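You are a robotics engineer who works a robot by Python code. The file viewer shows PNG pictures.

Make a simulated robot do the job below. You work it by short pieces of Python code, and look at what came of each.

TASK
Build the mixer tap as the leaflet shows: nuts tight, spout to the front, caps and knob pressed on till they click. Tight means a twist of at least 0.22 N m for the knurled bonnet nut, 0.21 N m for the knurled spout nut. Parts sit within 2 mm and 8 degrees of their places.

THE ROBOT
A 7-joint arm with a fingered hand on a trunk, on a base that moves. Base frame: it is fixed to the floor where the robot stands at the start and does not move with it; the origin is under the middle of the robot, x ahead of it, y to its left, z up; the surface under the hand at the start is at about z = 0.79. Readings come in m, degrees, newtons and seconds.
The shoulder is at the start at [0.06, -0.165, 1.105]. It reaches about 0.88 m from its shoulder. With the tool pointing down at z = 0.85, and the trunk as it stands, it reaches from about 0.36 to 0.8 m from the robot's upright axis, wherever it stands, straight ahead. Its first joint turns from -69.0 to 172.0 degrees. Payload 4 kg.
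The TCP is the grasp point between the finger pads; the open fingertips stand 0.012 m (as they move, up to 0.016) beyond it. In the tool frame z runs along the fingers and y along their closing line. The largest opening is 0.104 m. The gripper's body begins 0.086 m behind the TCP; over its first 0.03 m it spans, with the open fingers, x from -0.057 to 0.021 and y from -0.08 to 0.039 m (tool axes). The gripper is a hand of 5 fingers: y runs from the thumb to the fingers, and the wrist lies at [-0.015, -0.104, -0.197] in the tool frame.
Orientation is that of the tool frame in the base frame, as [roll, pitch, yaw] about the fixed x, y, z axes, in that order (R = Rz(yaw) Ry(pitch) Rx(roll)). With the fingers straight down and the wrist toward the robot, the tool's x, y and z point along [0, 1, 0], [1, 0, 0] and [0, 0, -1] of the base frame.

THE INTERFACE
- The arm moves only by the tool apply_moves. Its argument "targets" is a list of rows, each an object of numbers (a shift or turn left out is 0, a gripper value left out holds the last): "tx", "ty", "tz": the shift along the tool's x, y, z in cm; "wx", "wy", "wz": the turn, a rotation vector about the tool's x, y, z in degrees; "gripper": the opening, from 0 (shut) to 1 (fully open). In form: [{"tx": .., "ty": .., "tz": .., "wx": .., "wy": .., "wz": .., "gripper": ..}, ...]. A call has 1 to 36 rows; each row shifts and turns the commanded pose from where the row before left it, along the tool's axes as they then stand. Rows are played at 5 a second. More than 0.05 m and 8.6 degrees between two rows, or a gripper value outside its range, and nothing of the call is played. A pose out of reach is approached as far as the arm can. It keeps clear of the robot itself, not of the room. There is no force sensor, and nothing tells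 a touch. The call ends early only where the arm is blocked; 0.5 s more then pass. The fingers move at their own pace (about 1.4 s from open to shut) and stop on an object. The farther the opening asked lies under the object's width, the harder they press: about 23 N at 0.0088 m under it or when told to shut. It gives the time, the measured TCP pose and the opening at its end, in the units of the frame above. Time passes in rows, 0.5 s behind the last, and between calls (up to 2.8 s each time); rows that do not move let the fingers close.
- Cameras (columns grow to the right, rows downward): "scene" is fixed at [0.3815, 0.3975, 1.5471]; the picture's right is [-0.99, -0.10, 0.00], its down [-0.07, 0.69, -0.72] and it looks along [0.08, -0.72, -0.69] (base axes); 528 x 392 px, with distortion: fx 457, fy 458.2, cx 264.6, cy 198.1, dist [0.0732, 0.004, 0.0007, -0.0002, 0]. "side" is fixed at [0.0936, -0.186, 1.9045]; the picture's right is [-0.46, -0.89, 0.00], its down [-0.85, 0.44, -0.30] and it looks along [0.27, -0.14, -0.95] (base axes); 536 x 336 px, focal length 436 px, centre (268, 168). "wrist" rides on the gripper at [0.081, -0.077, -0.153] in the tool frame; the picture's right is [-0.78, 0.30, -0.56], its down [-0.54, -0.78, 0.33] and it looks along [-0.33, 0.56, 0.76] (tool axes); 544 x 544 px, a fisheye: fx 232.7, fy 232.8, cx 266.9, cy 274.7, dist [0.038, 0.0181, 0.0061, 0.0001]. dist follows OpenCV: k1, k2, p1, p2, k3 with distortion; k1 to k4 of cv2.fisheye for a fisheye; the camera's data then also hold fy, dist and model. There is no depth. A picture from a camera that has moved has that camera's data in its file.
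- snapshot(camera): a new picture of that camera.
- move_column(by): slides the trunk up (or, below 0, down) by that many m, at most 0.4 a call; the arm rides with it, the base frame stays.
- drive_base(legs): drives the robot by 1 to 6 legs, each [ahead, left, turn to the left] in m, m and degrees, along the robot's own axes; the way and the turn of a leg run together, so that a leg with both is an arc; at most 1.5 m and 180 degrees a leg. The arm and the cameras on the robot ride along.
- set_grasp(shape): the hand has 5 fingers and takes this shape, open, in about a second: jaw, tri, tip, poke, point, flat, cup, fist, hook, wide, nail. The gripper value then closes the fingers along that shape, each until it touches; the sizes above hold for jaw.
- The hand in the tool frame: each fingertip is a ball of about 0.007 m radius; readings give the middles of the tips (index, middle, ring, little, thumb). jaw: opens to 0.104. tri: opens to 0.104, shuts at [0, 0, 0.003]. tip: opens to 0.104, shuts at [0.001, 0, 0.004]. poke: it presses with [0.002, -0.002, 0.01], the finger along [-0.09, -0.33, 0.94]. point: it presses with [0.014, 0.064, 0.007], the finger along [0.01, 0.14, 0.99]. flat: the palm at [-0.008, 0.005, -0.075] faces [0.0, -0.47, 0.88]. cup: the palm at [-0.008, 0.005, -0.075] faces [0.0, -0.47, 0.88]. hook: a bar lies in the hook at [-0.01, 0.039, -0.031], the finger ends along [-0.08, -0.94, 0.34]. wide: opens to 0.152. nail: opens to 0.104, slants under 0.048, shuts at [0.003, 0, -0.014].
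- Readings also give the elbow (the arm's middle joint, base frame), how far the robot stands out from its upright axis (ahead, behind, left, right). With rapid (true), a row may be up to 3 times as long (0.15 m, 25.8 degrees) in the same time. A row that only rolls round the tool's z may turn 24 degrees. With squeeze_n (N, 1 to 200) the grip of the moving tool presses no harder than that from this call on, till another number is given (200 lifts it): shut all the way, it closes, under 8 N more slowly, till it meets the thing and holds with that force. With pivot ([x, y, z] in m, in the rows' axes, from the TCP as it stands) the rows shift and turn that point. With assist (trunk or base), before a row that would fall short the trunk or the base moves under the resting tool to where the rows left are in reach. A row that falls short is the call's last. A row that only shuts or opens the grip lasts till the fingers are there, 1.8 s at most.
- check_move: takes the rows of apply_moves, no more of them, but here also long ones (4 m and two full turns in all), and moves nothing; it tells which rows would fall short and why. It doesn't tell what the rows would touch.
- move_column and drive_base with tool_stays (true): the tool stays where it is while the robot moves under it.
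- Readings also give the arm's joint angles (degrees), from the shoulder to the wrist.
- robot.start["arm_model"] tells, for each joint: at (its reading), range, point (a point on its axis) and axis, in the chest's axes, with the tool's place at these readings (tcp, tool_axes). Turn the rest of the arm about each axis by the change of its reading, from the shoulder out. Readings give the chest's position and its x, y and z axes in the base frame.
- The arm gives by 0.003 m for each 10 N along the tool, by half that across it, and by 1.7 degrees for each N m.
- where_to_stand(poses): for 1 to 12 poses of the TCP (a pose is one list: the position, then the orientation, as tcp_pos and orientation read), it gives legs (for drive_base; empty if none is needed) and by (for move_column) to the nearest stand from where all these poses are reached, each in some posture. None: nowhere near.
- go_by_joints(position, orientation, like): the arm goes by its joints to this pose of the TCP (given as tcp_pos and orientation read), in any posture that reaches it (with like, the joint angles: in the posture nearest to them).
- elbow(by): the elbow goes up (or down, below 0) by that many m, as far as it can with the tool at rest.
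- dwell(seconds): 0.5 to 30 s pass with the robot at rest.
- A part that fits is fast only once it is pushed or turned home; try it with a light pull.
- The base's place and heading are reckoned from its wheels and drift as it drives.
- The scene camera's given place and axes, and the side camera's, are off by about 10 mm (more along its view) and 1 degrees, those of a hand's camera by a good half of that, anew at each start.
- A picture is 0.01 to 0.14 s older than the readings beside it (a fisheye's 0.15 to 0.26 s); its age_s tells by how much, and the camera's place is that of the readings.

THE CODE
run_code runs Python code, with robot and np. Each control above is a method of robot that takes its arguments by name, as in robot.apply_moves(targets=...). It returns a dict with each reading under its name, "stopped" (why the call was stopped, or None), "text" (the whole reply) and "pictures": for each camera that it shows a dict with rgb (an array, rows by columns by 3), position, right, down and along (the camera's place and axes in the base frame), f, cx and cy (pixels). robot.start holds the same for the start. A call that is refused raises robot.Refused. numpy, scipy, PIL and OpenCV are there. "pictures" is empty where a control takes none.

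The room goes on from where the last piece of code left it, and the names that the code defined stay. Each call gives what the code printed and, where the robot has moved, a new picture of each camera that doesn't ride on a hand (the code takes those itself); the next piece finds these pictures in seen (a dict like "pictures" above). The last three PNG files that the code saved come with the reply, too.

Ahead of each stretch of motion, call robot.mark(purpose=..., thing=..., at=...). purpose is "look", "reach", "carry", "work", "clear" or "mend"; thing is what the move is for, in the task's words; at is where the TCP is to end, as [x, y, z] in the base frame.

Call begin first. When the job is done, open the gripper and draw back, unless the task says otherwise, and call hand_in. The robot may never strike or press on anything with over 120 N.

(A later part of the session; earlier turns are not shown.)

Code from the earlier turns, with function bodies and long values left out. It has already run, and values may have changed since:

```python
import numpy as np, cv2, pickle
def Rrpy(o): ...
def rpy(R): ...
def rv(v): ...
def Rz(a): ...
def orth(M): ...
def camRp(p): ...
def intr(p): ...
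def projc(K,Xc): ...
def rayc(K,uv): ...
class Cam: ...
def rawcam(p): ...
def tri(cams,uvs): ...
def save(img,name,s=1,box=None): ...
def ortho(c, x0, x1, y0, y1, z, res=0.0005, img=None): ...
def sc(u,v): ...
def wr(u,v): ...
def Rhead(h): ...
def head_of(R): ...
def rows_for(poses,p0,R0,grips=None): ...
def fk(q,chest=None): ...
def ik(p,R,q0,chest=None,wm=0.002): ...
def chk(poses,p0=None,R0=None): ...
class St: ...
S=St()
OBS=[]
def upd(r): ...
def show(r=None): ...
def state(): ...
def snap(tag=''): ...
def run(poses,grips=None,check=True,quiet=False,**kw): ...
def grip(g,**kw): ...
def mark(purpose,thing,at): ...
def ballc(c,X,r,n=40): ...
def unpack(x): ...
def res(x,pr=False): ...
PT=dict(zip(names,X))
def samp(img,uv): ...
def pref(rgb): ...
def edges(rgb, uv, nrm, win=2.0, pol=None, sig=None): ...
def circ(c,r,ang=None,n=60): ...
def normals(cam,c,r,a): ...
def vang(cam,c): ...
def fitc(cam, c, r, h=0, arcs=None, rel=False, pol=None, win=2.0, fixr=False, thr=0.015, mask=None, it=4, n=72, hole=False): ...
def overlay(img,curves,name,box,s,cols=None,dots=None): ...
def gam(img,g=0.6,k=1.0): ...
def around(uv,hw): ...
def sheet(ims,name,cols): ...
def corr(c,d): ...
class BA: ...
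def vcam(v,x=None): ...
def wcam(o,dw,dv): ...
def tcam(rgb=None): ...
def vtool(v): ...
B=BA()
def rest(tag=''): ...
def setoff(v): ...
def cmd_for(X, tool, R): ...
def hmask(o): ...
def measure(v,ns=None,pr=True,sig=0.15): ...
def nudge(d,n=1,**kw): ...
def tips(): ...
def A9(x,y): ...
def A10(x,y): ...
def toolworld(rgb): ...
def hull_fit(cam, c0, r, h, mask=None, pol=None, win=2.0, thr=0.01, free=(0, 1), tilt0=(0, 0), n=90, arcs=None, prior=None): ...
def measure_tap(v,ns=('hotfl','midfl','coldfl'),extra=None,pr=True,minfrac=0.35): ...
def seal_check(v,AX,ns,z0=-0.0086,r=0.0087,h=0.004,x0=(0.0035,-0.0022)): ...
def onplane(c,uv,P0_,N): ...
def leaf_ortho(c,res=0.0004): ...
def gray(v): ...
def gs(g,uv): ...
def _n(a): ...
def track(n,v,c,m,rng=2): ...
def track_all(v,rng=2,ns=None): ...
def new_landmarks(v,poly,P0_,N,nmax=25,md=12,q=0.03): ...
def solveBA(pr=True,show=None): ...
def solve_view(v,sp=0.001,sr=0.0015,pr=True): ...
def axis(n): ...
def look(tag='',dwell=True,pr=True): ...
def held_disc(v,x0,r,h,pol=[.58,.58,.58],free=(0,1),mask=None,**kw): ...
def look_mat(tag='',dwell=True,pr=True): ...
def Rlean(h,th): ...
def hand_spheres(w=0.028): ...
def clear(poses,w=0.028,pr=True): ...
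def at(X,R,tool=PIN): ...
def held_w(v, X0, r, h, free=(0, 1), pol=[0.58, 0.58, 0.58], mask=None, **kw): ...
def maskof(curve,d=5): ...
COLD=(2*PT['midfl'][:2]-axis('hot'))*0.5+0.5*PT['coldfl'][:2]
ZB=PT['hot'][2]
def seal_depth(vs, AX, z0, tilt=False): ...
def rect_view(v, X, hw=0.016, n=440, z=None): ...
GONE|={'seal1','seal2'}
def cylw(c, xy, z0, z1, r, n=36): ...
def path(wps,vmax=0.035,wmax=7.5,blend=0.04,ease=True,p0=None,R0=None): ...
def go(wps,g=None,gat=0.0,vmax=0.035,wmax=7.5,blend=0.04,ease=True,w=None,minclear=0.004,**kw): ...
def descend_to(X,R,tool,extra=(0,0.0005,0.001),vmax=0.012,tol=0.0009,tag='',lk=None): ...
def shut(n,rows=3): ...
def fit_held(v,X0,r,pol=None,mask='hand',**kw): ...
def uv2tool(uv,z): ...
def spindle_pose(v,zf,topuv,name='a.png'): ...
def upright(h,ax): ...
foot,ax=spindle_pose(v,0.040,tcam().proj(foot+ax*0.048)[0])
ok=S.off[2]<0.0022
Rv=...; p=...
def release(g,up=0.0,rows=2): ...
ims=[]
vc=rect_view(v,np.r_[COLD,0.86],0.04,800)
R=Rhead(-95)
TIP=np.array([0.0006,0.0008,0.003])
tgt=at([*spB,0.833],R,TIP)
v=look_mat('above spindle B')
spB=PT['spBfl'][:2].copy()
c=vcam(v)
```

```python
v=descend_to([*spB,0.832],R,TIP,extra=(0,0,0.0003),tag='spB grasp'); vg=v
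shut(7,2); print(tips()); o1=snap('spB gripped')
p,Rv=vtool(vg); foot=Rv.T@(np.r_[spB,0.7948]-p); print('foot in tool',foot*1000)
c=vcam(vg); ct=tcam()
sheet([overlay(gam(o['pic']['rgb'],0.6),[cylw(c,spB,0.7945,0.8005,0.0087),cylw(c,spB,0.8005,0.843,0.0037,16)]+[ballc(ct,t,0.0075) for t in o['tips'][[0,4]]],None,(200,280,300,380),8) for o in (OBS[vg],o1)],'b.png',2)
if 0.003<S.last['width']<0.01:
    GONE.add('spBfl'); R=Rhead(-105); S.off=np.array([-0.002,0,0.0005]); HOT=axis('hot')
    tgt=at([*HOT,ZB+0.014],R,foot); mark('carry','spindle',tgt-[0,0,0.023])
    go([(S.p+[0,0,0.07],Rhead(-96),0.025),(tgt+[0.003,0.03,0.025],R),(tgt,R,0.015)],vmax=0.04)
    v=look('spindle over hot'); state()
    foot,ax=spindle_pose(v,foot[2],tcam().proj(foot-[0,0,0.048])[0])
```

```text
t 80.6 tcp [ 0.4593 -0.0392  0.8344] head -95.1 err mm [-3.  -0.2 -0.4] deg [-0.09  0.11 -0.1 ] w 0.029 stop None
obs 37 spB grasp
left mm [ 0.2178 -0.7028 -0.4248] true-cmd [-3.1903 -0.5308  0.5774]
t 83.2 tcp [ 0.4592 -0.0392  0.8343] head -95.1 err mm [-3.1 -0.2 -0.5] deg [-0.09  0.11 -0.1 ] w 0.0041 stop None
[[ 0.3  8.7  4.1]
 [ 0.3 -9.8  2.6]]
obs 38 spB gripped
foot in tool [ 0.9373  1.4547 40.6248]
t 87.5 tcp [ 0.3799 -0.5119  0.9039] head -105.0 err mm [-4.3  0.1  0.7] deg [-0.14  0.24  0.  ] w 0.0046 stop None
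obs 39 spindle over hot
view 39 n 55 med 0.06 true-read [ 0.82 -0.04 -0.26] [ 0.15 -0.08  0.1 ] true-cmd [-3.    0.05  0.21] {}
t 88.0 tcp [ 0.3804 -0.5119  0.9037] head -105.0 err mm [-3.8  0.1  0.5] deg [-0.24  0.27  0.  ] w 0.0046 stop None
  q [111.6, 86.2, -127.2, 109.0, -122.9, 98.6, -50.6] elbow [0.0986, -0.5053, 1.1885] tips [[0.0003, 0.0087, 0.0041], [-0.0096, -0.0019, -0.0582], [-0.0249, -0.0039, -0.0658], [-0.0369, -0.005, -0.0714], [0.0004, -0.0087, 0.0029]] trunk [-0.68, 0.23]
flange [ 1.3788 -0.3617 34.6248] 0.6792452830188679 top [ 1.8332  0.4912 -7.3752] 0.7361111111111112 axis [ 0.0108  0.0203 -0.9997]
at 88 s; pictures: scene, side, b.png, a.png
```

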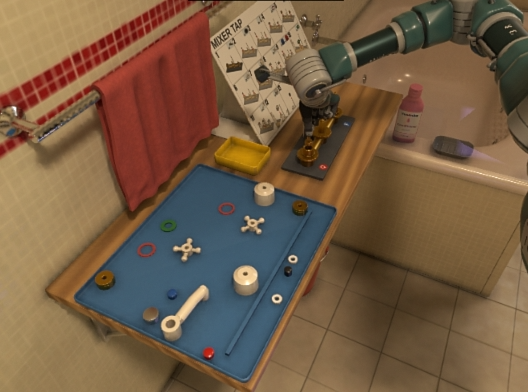

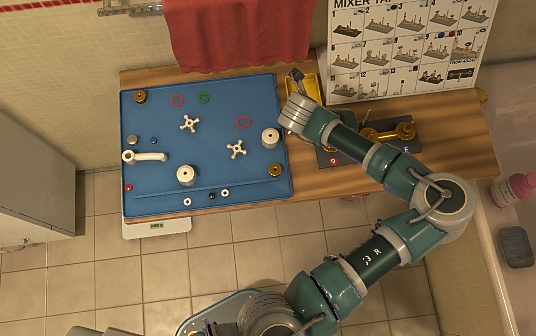

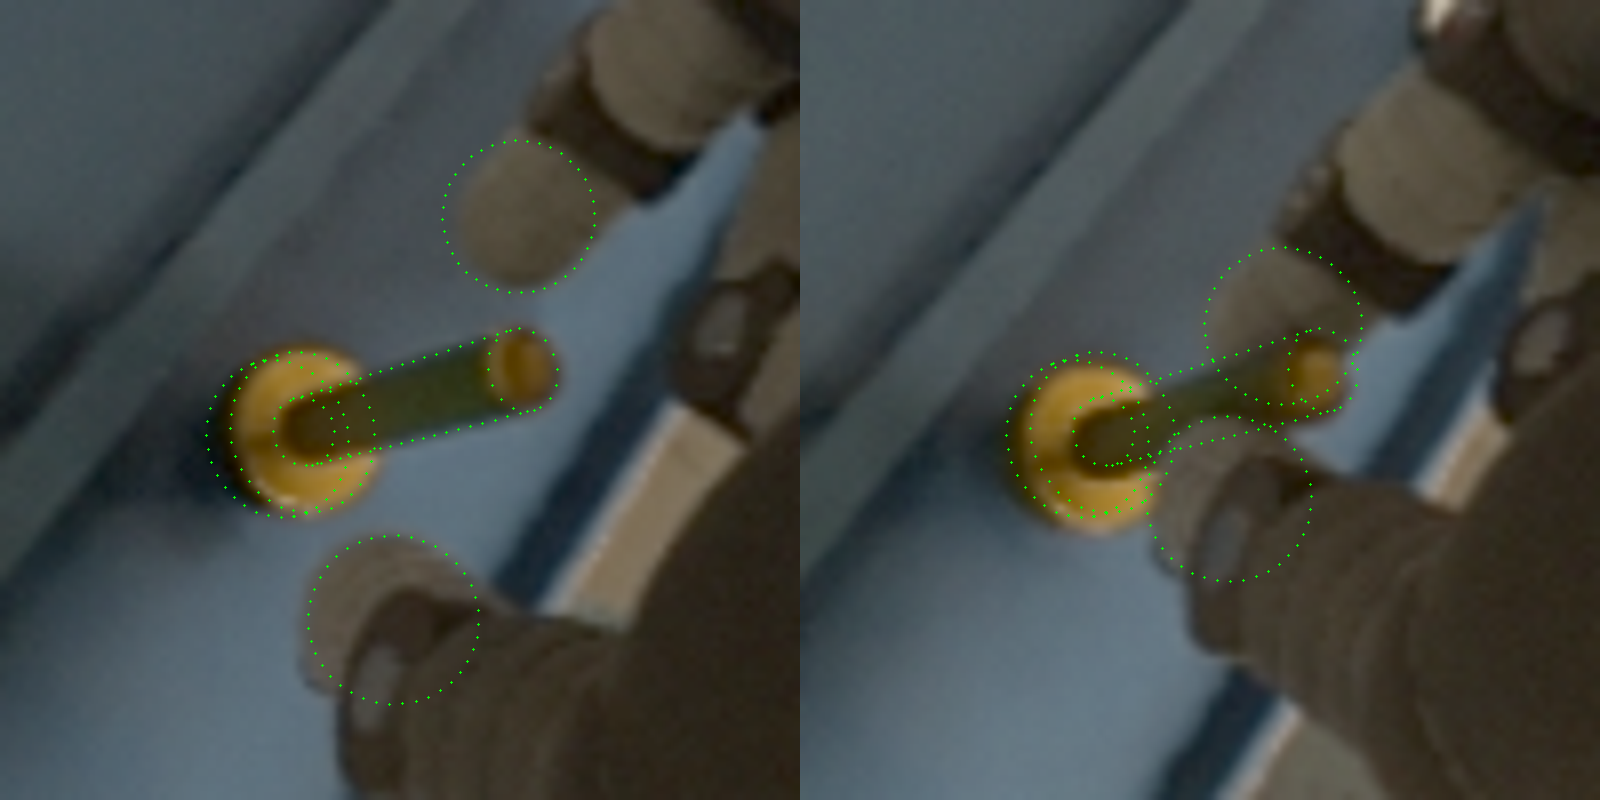

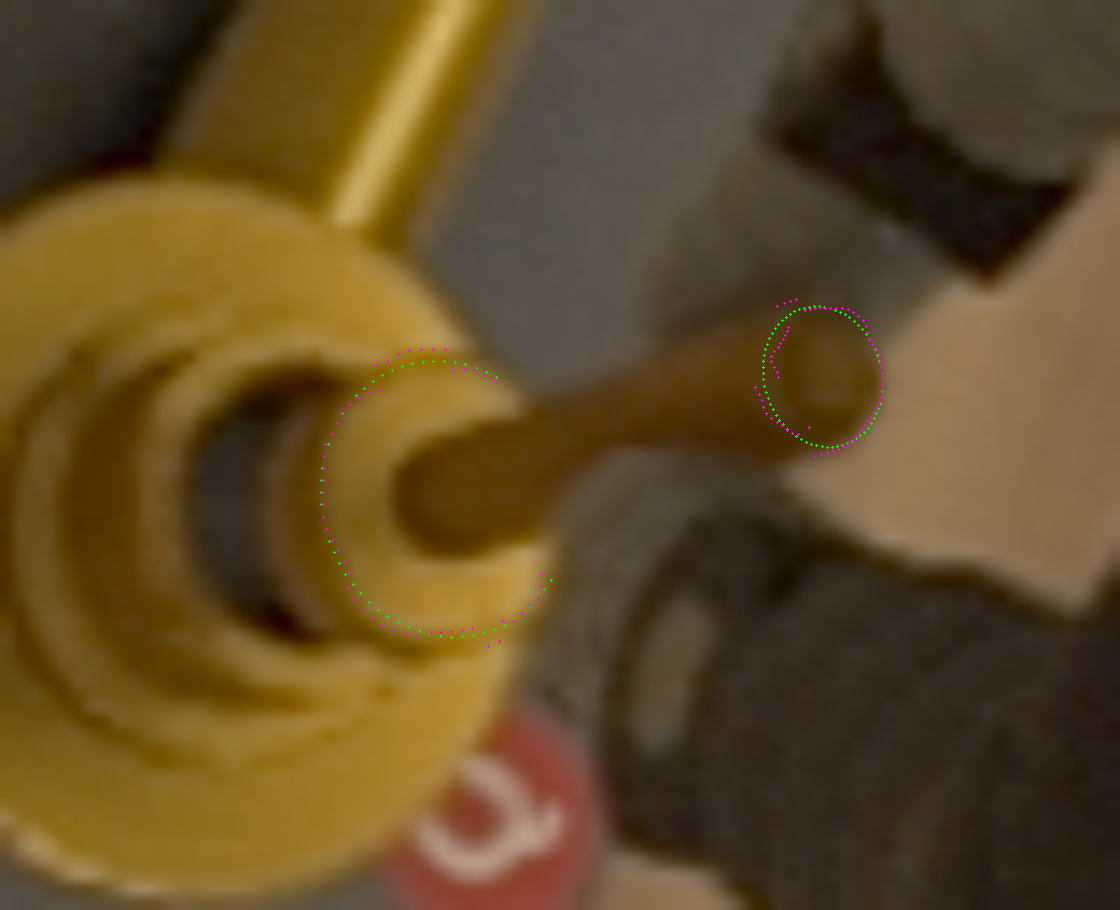

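```python
R=upright(-105,ax)
go([(at([*HOT,ZB+0.003],R,foot),R)],vmax=0.006)
v=look('spindle at hot'); show()
foot,ax=spindle_pose(v,0.0406,tcam().proj(foot+ax*0.048)[0])
p,Rv=vtool(v); fw=p+Rv@foot; print('foot off',(fw-np.r_[HOT,ZB])*1000,'axis',Rv@ax)
ims=[]
for k in (35,36,39,v):
    vc=rect_view(k,np.r_[COLD,0.87],0.03,480); ims.append(overlay(gam(vc.rgb,0.7),[cylw(vc,COLD,0.848,0.890,0.0037,16)],None,(0,0,480,480),1))
sheet(ims,'b.png',4)
```

```text
t 89.0 tcp [ 0.3823 -0.5138  0.8918] head -104.9 err mm [-1.9 -0.9 -0.7] deg [-0.1   0.15  0.09] w 0.0046 stop None
obs 40 spindle at hot
view 40 n 53 med 0.04 true-read [0.49 0.63 0.11] [ 0.02 -0.09 -0.03] true-cmd [-1.53 -0.2  -0.48] {}
t 89.5 tcp [ 0.3822 -0.5137  0.8919] head -104.8 err mm [-2.  -0.8 -0.6] deg [-0.1   0.15  0.19] w 0.0046 stop None
flange [ 1.5046 -0.2653 34.6   ] 0.6415094339622641 top [ 1.0572  0.8427 -7.4   ] 0.7222222222222222 axis [-0.0106  0.0264 -0.9996]
foot off [ 1.7982 -0.3707  2.3348] axis [-0.0212  0.0011  0.9998]
at 90 s; pictures: scene, side, a.png, b.png
```

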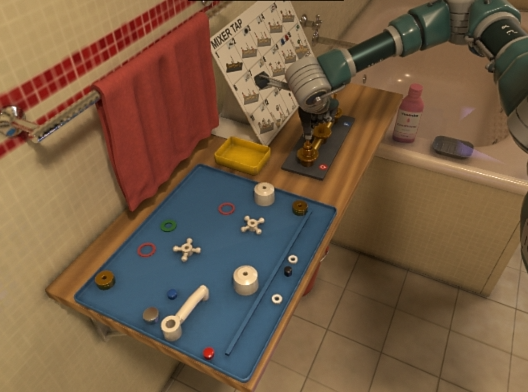

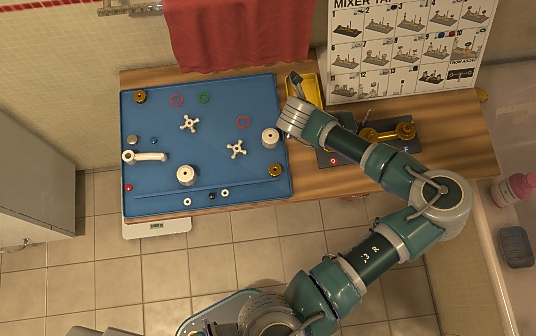

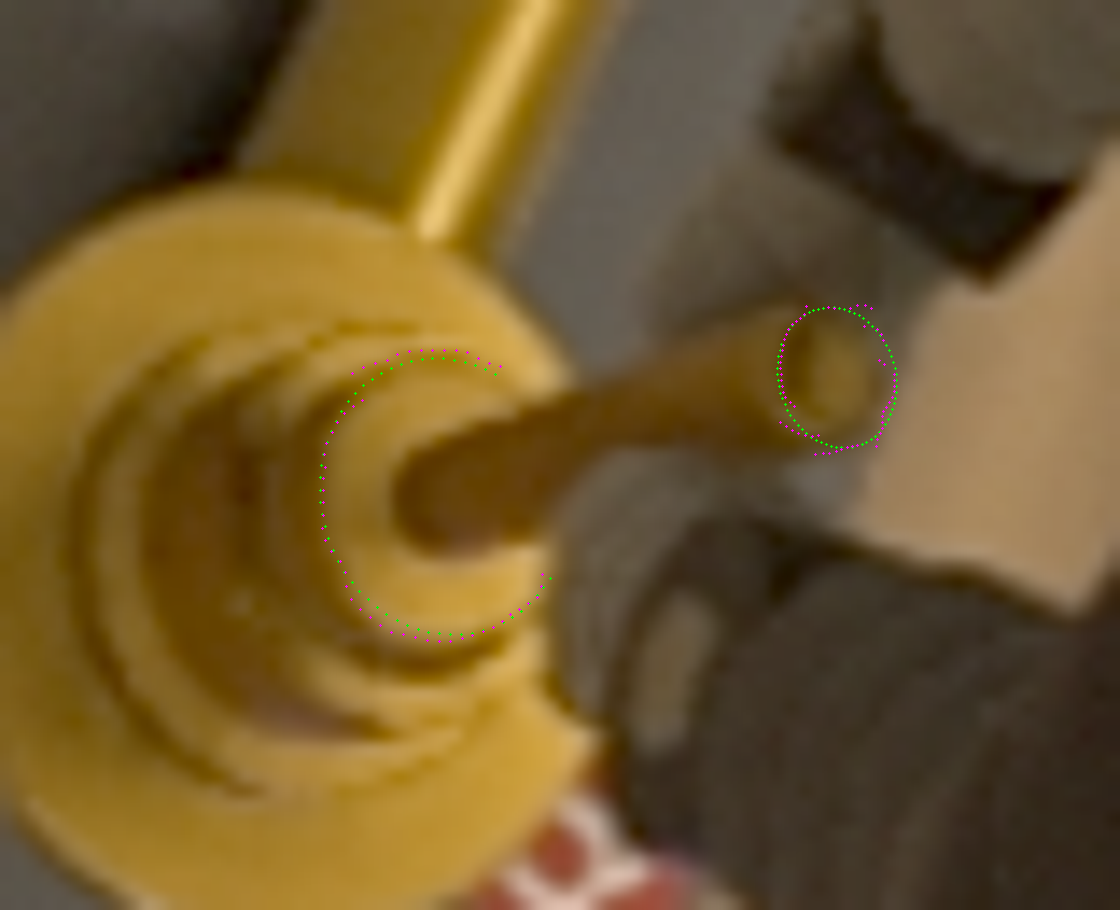

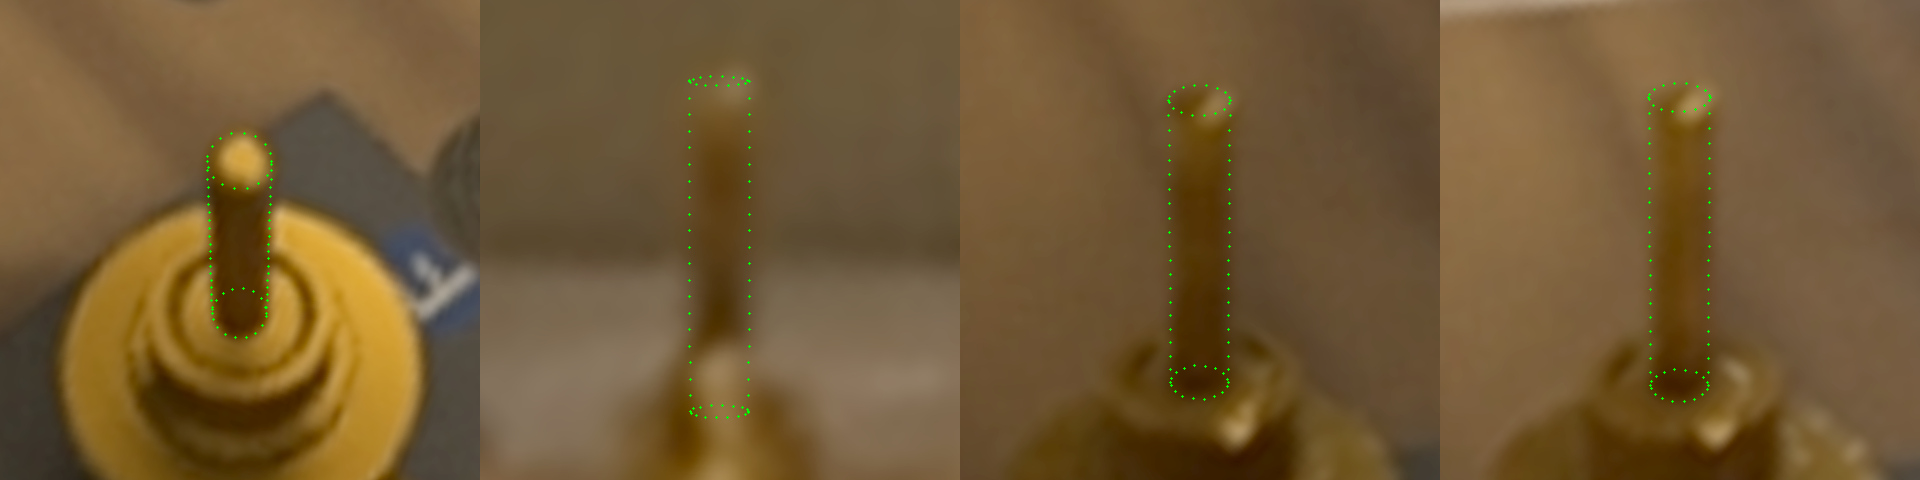

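```python
nudge([-1.7,0.3,-1.0],2); v=look('spindle at hot 2'); show()
foot,ax=spindle_pose(v,0.0406,tcam().proj(foot+ax*0.048)[0])
p,Rv=vtool(v); fw=p+Rv@foot; print('foot off',(fw-np.r_[HOT,ZB])*1000,'axis',Rv@ax)
```

```text
t 90.0 tcp [ 0.3821 -0.5122  0.8906] head -104.8 err mm [-0.4  0.4 -0.9] deg [-0.1   0.15  0.19] w 0.0046 stop None
obs 41 spindle at hot 2
view 41 n 52 med 0.04 true-read [-0.61  0.16  0.49] [ 0.03 -0.11 -0.02] true-cmd [-1.13  0.33 -0.5 ] {}
t 90.5 tcp [ 0.382  -0.5124  0.8905] head -104.8 err mm [-0.5  0.2 -1. ] deg [-0.1   0.15  0.19] w 0.0046 stop None
flange [ 1.4876 -0.2199 34.6   ] 0.6981132075471698 top [ 1.0118  0.8957 -7.4   ] 0.6666666666666666 axis [-0.0113  0.0266 -0.9996]
foot off [0.4871 0.4331 1.3183] axis [-0.0223  0.0008  0.9998]
at 91 s; pictures: scene, side, a.png
```

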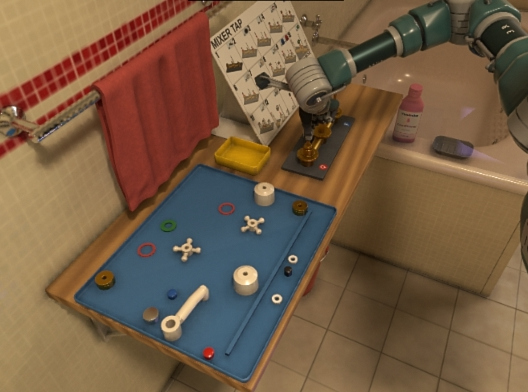

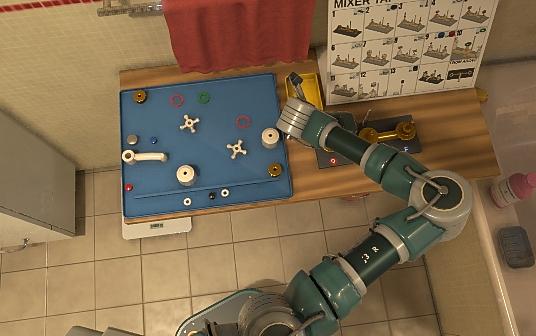

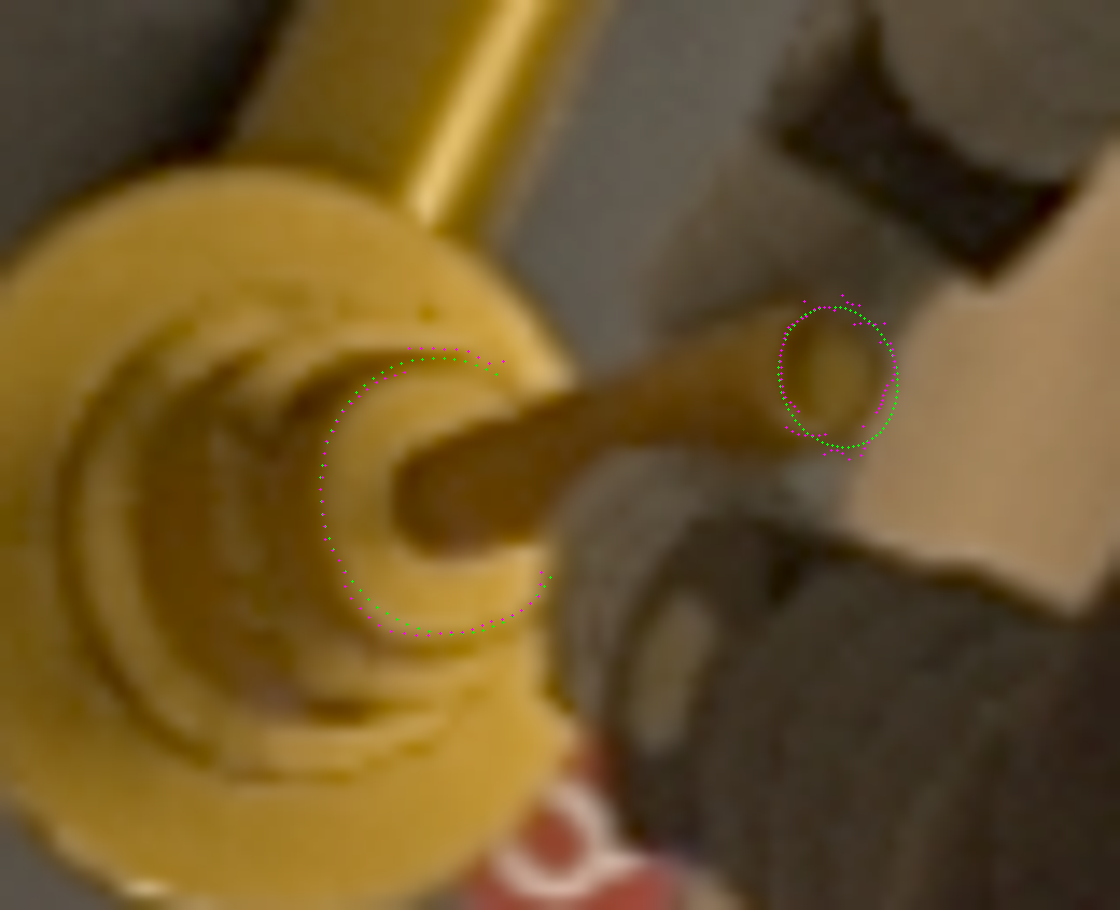

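```python
mark('work','spindle',S.p-[0,0,0.010])
nudge([-0.5,-0.4,-6.5],4,squeeze_n=11); v=look('hot in 5'); show()
p,Rv=vtool(v); print('foot off',(p+Rv@foot-np.r_[HOT,ZB])*1000)
f2,a2=spindle_pose(v,0.0406,tcam().proj(foot+ax*0.048)[0])
```

```text
t 91.7 tcp [ 0.3787 -0.5104  0.8848] head -104.8 err mm [-3.3  2.6 -0.2] deg [-0.08  0.25  0.19] w 0.0047 stop None
obs 42 hot in 5
view 42 n 51 med 0.04 true-read [ 0.27 -1.26  0.01] [ 0.   -0.18 -0.03] true-cmd [-2.55  1.21  0.12] {}
t 92.2 tcp [ 0.3792 -0.5105  0.8851] head -104.8 err mm [-2.8  2.5  0.1] deg [-0.08  0.25  0.19] w 0.0048 stop None
foot off [-1.4539  0.9088 -4.5637]
flange [-0.2553 -0.3441 34.6   ] 0.41509433962264153 top [ 0.9751  0.9859 -7.4   ] 0.6527777777777778 axis [ 0.0293  0.0316 -0.9991]
at 92 s; pictures: scene, side, a.png
```

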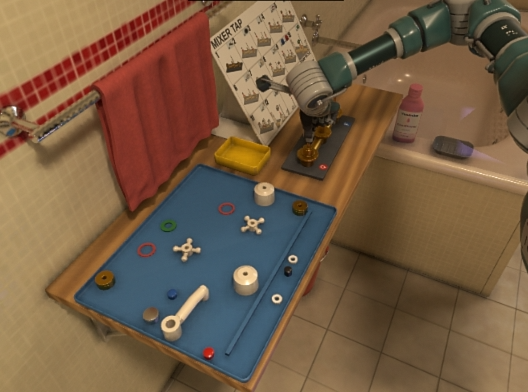

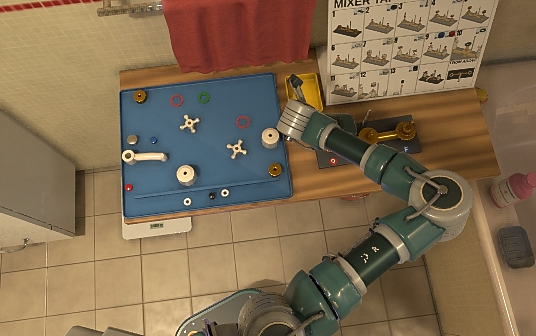

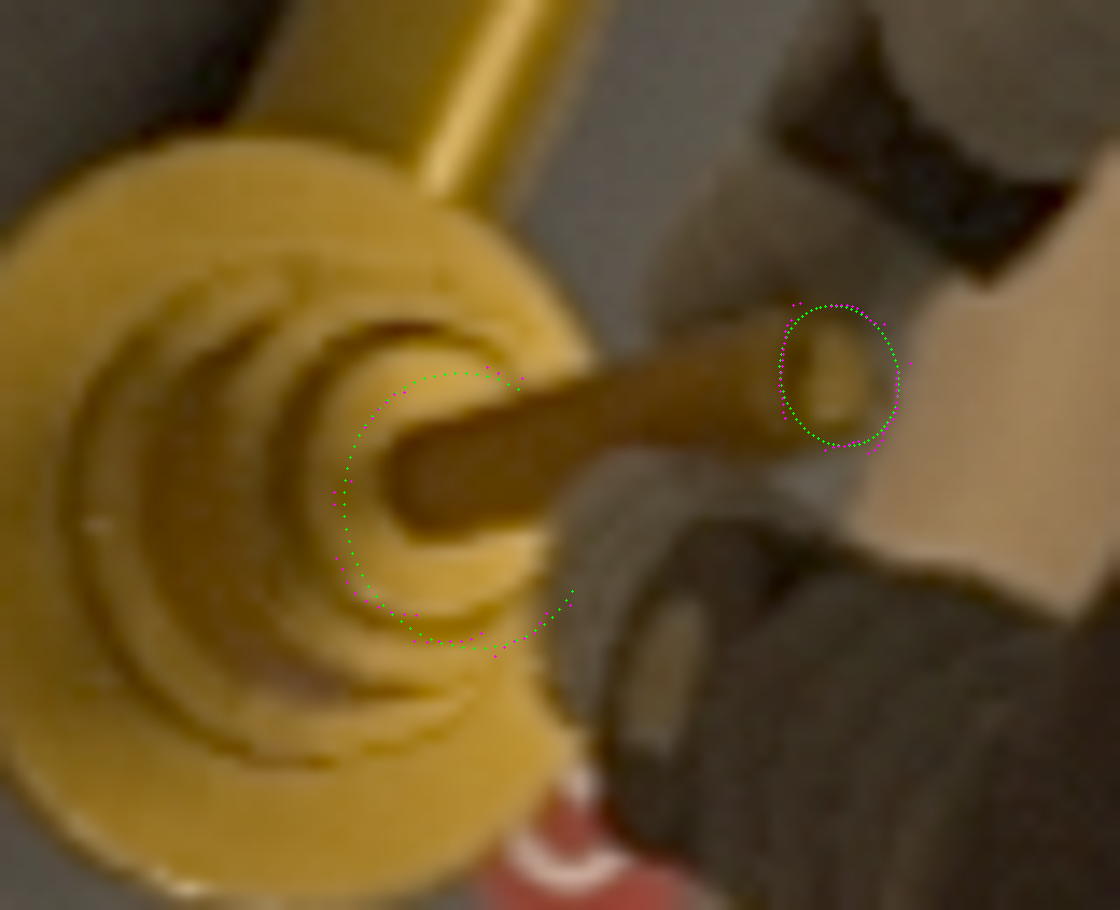

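```python
nudge([1.0,-0.7,-5.5],3); v=look('hot seated'); show()
p,Rv=vtool(v); print('foot off',(p+Rv@foot-np.r_[HOT,ZB])*1000)
ims=[overlay(gam(OBS[v]['pic']['rgb'],0.6),[tcam().proj([foot+ax*0.048,foot+ax*0.006])],None,(205,290,285,370),10)]
mark('clear','spindle',S.p+[0,0,0.04])
release(0.42,0.0015,3)
go([(S.p+[0,0,0.022],R,0.02),(S.p+[0.012,0.012,0.05],Rhead(-103))])
v=look('hot spindle placed')
vc=rect_view(v,np.r_[HOT,0.86],0.04,800)
ims.append(overlay(gam(vc.rgb,0.7),[cylw(vc,HOT,0.848,0.890,0.0037,16),vc.proj(circ([*HOT,ZB],0.0096))],None,(0,0,800,800),1))
sheet(ims,'a.png',2)
```

```text
t 93.3 tcp [ 0.3791 -0.5128  0.8795] head -104.8 err mm [-3.9  0.9  0. ] deg [-0.13  0.05  0.19] w 0.0048 stop None
obs 43 hot seated
view 43 n 50 med 0.04 true-read [0.82 1.03 0.94] [ 0.05 -0.16 -0.05] true-cmd [-3.    1.1   0.15] {}
t 93.9 tcp [ 0.3792 -0.5136  0.8787] head -104.8 err mm [-3.8  0.1 -0.8] deg [-0.1   0.15  0.19] w 0.0017 stop None
foot off [ -0.8529   0.1092 -10.0332]
t 95.0 tcp [ 0.3802 -0.5116  0.8801] head -104.7 err mm [-2.8  2.1 -0.9] deg [-0.17  0.27  0.29] w 0.0432 stop None
t 96.2 tcp [ 0.394  -0.5023  0.9311] head -103.0 err mm [-1.  -0.6  0.1] deg [ 0.29 -0.07  0.  ] w 0.0433 stop None
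obs 44 hot spindle placed
view 44 n 56 med 0.06 true-read [-0.26 -0.44 -0.21] [-0.03  0.08  0.01] true-cmd [-1.48 -0.87  0.1 ] {}
at 97 s; pictures: scene, side, a.png
```

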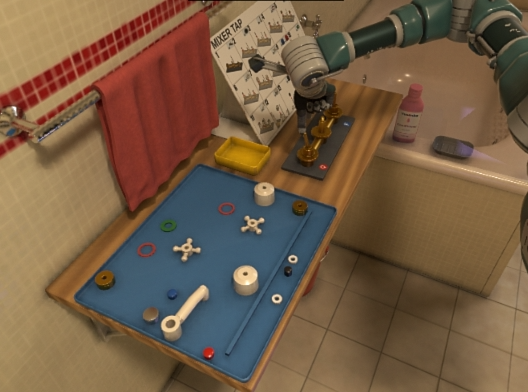

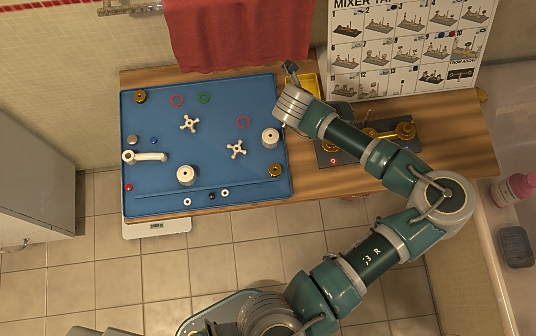

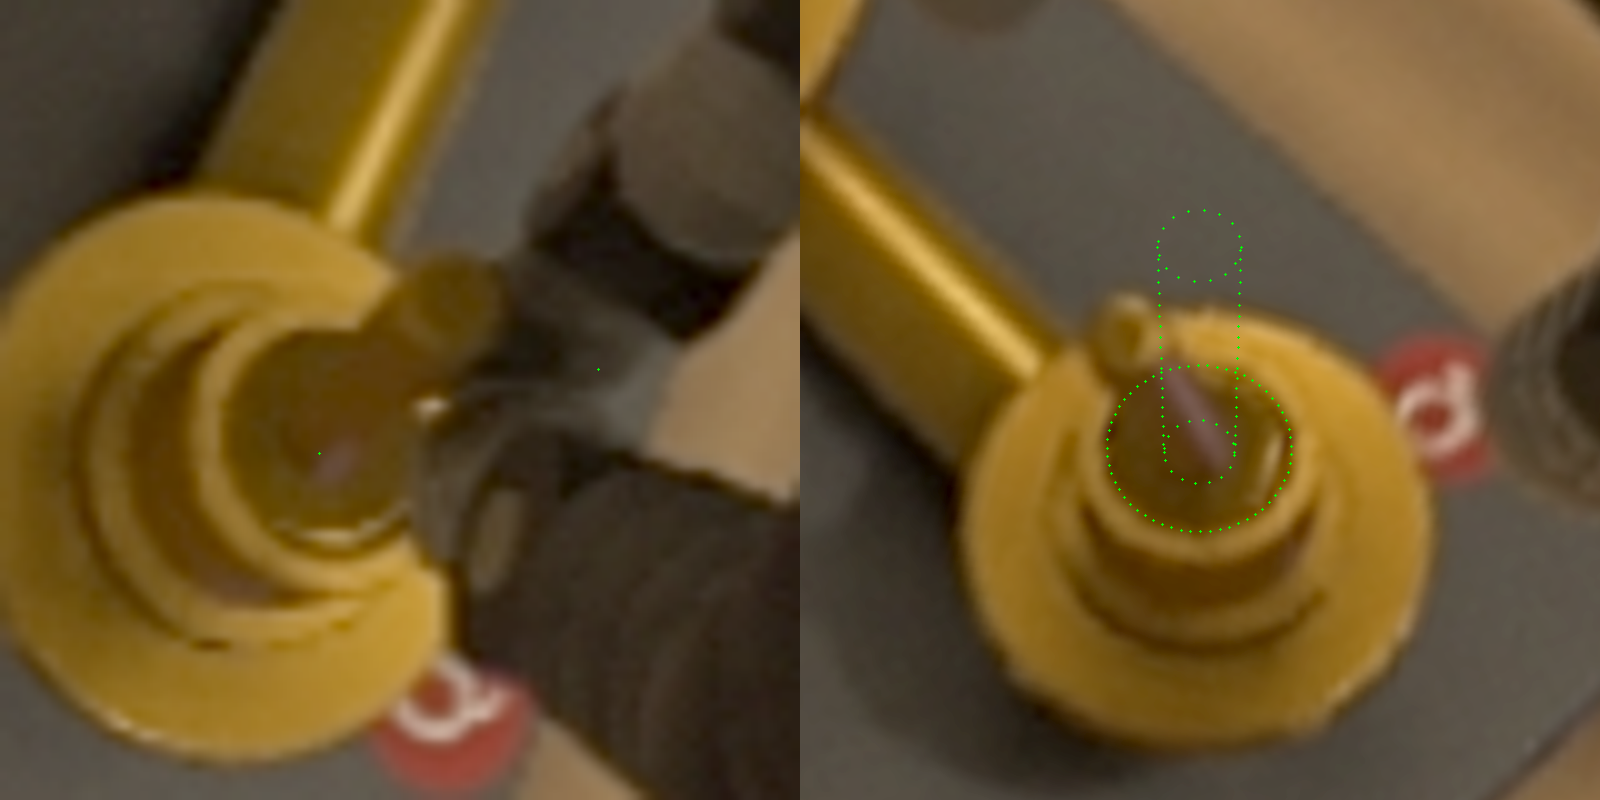

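```python
cS2=corr(rawcam(seen['scene']),B.ds); cD2=corr(rawcam(seen['side']),B.dd)
def rect_cam(c,X,hw=0.016,n=440):
    d=X-c.p; D=np.linalg.norm(d); d/=D; r=np.cross(d,[0,0,1.]); r/=np.linalg.norm(r); dn=np.cross(d,r)
    K=dict(fx=n/2/hw*D,fy=n/2/hw*D,cx=n/2-.5,cy=n/2-.5,dist=None,model='pin'); vc=Cam(K,np.array([r,dn,d]).T,c.p)
    uv=np.stack(np.meshgrid(np.arange(n),np.arange(n)),-1).reshape(-1,2); m=c.proj(c.p+vc.ray(uv)).astype(np.float32)
    vc.rgb=cv2.remap(c.rgb,m[:,0].reshape(n,n),m[:,1].reshape(n,n),cv2.INTER_CUBIC); vc.ang=np.degrees(np.arccos(-d[2])); vc.az=np.degrees(np.arctan2(d[1],d[0])); vc.D=D
    return vc
VC=[rect_cam(c,np.r_[HOT,0.865],0.035,600) for c in (vcam(43),vcam(44),cS2)]
sheet([overlay(gam(vc.rgb,0.6,1.2),[vc.proj(circ([*HOT,ZB],0.0096))],None,(0,0,600,600),1) for vc in VC],'a.png',3)
print([(round(vc.ang),round(vc.az)) for vc in VC])
```

```text
[(31, -152), (28, -151), (53, -90)]
at 97 s; pictures: a.png
```

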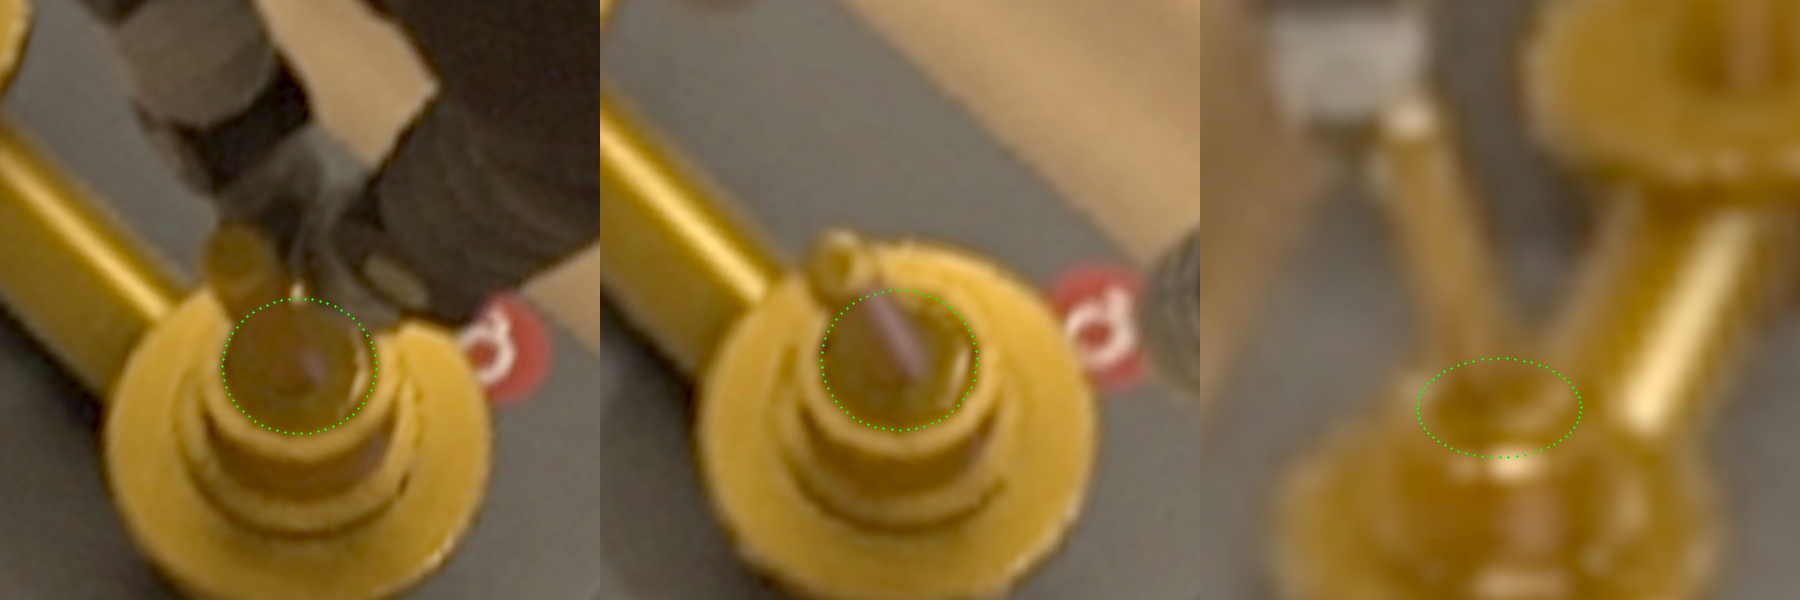

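```python
X,e=tri(VC,[(236,255),(238,263),(208,116)]); print(X,e,(X[:2]-HOT)*1000)
X2,e=tri(VC[1:],[(238,263),(208,116)]); print(X2,e,(X2[:2]-HOT)*1000)
d=X2[:2]-HOT; print('lean az',np.degrees(np.arctan2(d[1],d[0])),'deg',np.degrees(np.arcsin(np.linalg.norm(d)/0.045)))
vc=rect_cam(cS2,np.r_[COLD,0.87],0.035,600)
sheet([overlay(gam(vc.rgb,0.6,1.2),[cylw(vc,COLD,0.848,0.890,0.0037,16)],None,(0,0,600,600),1),overlay(gam(OBS[44]['pic']['rgb'],0.7),[],None,(150,200,350,400),3)],'a.png',2)
```

```text
[ 0.3936 -0.5149  0.89  ] [array([ 0.7, -6.3]), array([-0.7,  0.8]), array([-3.5,  3.2])] [10.9352 -1.2536]
[ 0.3934 -0.5149  0.8903] [array([ 0.2, -2.2]), array([-1.6,  1.2])] [10.7138 -1.2682]
lean az -6.750515325325028 deg 13.87160615117896
at 97 s; pictures: a.png
```

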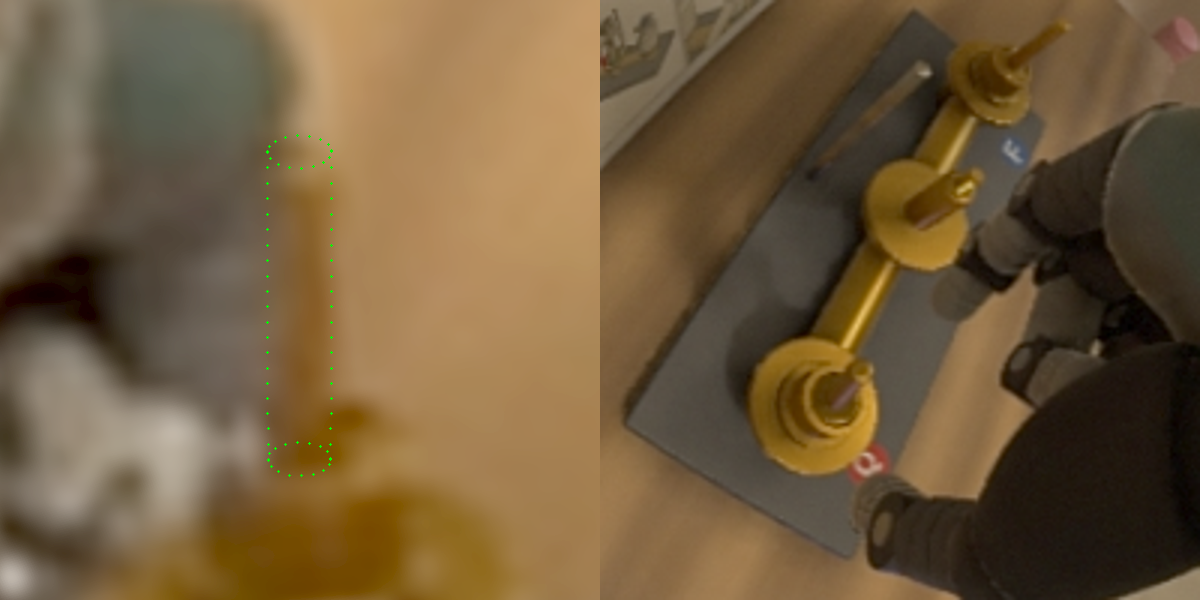

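```python
top=np.array([0.3937,-0.5149,0.8903]); base=np.r_[HOT,0.8445]; u=(top-base)/np.linalg.norm(top-base); G=top-u*0.010
R=Rhead(-98); TIP=np.array([0.0003,0.0,0.0033]); setoff(44); S.offR=np.eye(3)
tgt=at(G,R,TIP); mark('mend','spindle',tgt)
go([(tgt+[0.001,0,0.026],R),(tgt,R,0.012)],g=0.26)
v=look('regrip hot spindle'); show(); p,Rv=vtool(v); print('G in tool',Rv.T@(G-p)*1000)
c=vcam(v); ct=tcam()
line=np.array([base+u*s_ for s_ in np.arange(0.004,0.0476,0.002)])
overlay(gam(c.rgb,0.6),[c.proj(line),c.proj(circ(top,0.0037,n=20)),ct.proj([TIP])]+[ballc(ct,t,0.0075) for t in OBS[v]['tips'][[0,4]]],'a.png',(205,280,295,375),12,cols=[(0,255,0),(0,255,0),(255,0,0),(0,255,255),(0,255,255)]);
```

```text
t 98.1 tcp [ 0.3906 -0.5141  0.8841] head -97.8 err mm [-1.9 -0.4  0.3] deg [-0.37  0.25  0.2 ] w 0.0269 stop None
obs 45 regrip hot spindle
view 45 n 55 med 0.05 true-read [ 0.84 -0.24 -0.41] [ 0.08 -0.12  0.01] true-cmd [-1.1  -0.51  0.11] {}
t 98.6 tcp [ 0.3906 -0.514   0.8843] head -97.8 err mm [-1.9 -0.3  0.5] deg [-0.27  0.24  0.2 ] w 0.026 stop None
G in tool [-0.0213  0.3923  3.3147]
at 99 s; pictures: scene, side, a.png
```

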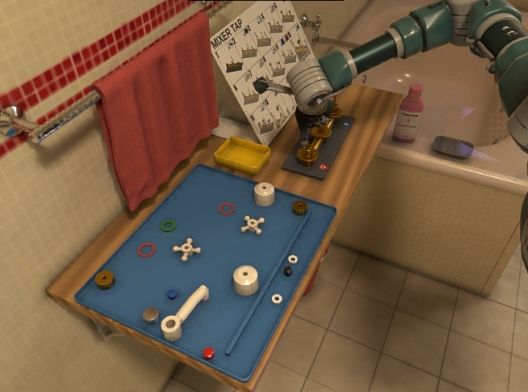

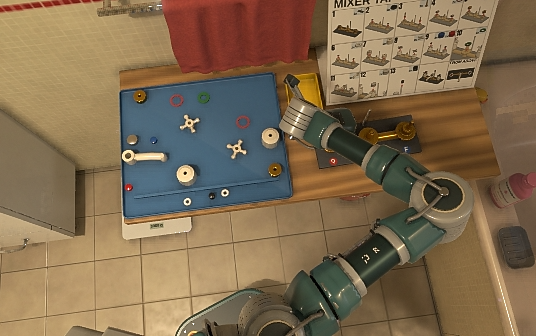

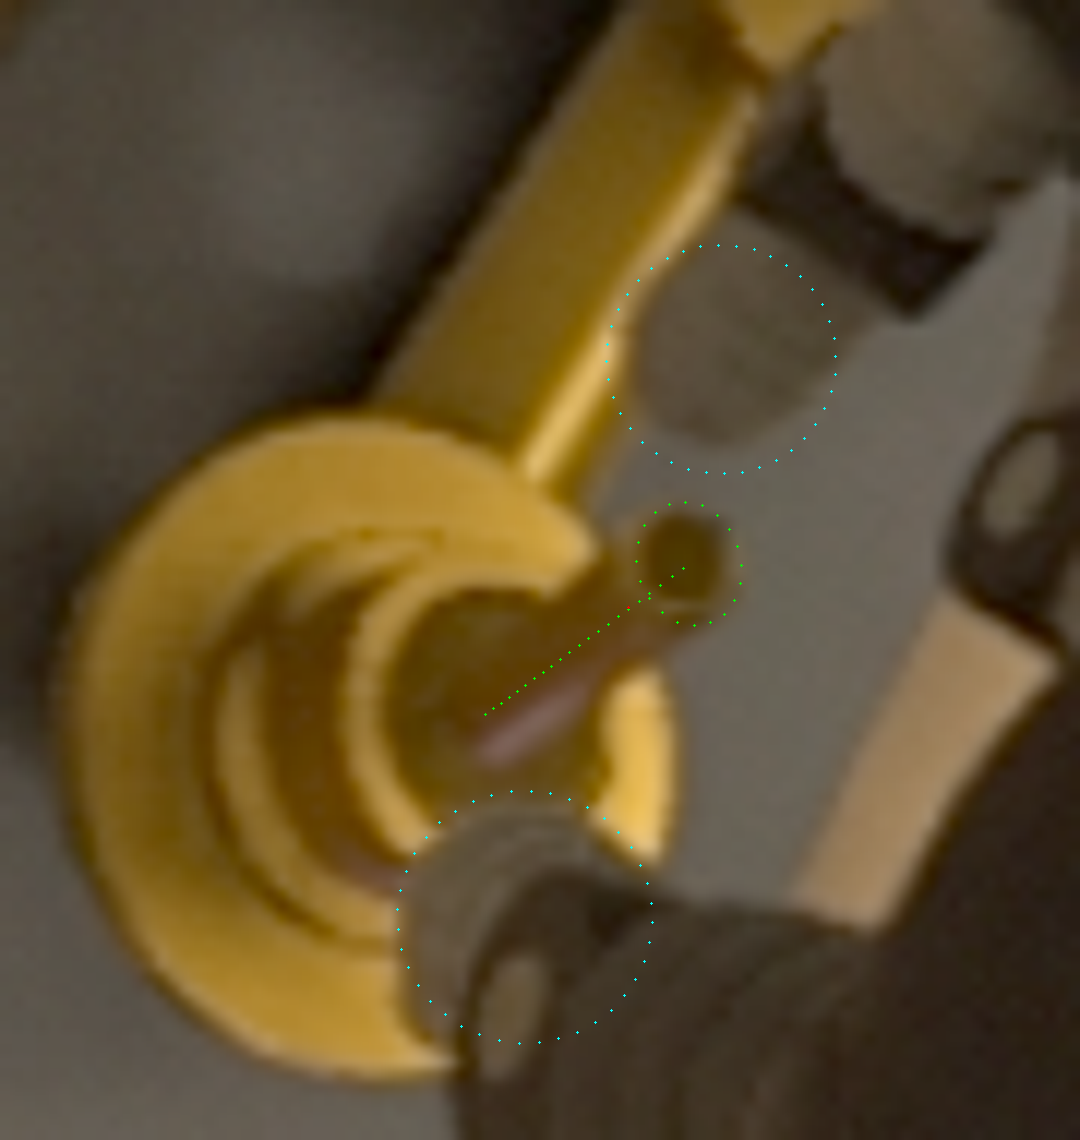

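```python
shut(5,2); print(tips())
p,Rv=vtool(45); d=(np.r_[HOT,0]-np.r_[(p+Rv@[0.0004,0.0002,0.0033])[:2],0])*1000; print(d)
nudge([d[0]-0.5,d[1],-0.6],4); v=look('hot spindle upright'); show(); print(tips())
p,Rv=vtool(v); print('pinch',(p+Rv@[0.0004,0.0002,0.0033]-np.r_[HOT,ZB])*1000)
c=vcam(v); overlay(gam(c.rgb,0.6),[cylw(c,HOT,0.848,0.890,0.0037,16),c.proj(circ([*HOT,ZB],0.0096))],'a.png',(205,280,295,375),12);
```

```text
t 100.3 tcp [ 0.3905 -0.5139  0.8841] head -97.8 err mm [-2.  -0.2  0.3] deg [-0.27  0.24  0.2 ] w 0.003 stop None
[[ 0.6  9.9  3.8]
 [ 0.3 -9.1  3.5]]
[-9.1181  0.8403  0.    ]
t 101.4 tcp [ 0.3806 -0.5128  0.8823] head -97.8 err mm [-2.3  0.1 -0.9] deg [-0.28  0.14  0.2 ] w 0.001 stop None
obs 46 hot spindle upright
view 46 n 54 med 0.05 true-read [ 0.43 -0.2   1.14] [ 0.08 -0.19  0.02] true-cmd [-1.7  -0.01  0.26] {}
t 101.9 tcp [ 0.3808 -0.5127  0.8823] head -97.8 err mm [-2.1  0.2 -0.9] deg [-0.27  0.24  0.2 ] w 0.001 stop None
[[ 1.   9.6  5. ]
 [ 0.3 -9.1  3.5]]
pinch [-1.0891  0.5055 31.046 ]
at 102 s; pictures: scene, side, a.png
```

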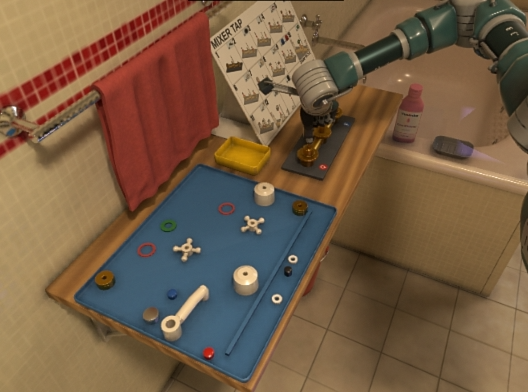

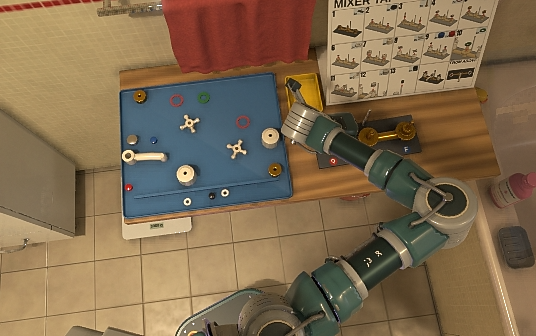

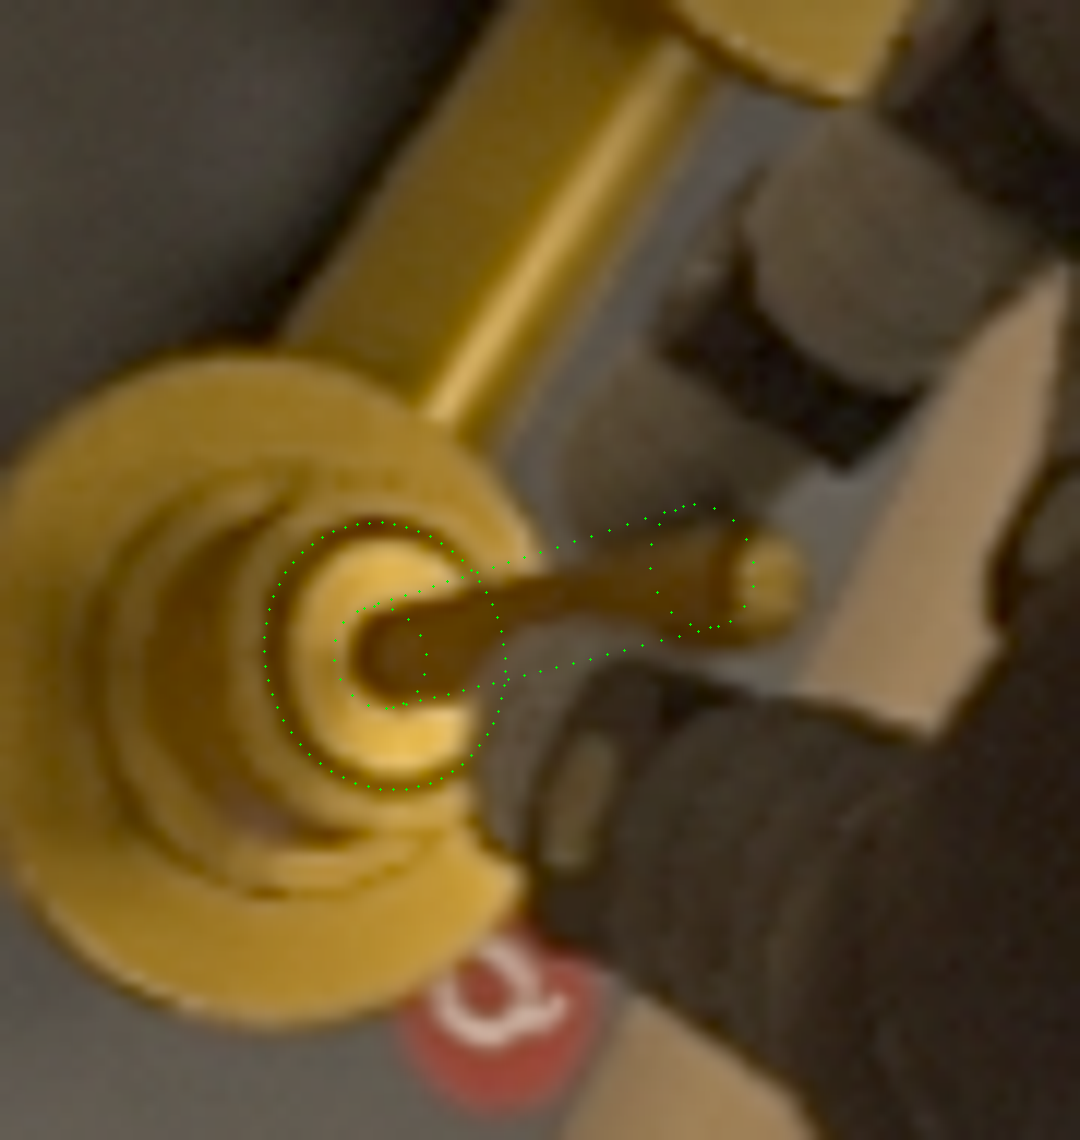

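```python
release(0.26,0.0,2); v=look('hot spindle free'); show()
c=vcam(v); overlay(gam(c.rgb,0.6),[cylw(c,HOT,0.848,0.890,0.0037,16),c.proj(circ([*HOT,ZB],0.0096))],'a.png',(205,280,295,375),12);
```

```text
t 103.6 tcp [ 0.3807 -0.5126  0.8824] head -97.8 err mm [-2.2  0.3 -0.8] deg [-0.27  0.24  0.2 ] w 0.027 stop None
obs 47 hot spindle free
view 47 n 54 med 0.05 true-read [ 0.44 -0.26  1.13] [ 0.08 -0.16  0.01] true-cmd [-1.79  0.03  0.35] {}
t 104.1 tcp [ 0.3807 -0.5126  0.8824] head -97.8 err mm [-2.2  0.3 -0.8] deg [-0.27  0.24  0.2 ] w 0.027 stop None
at 104 s; pictures: scene, side, a.png
```

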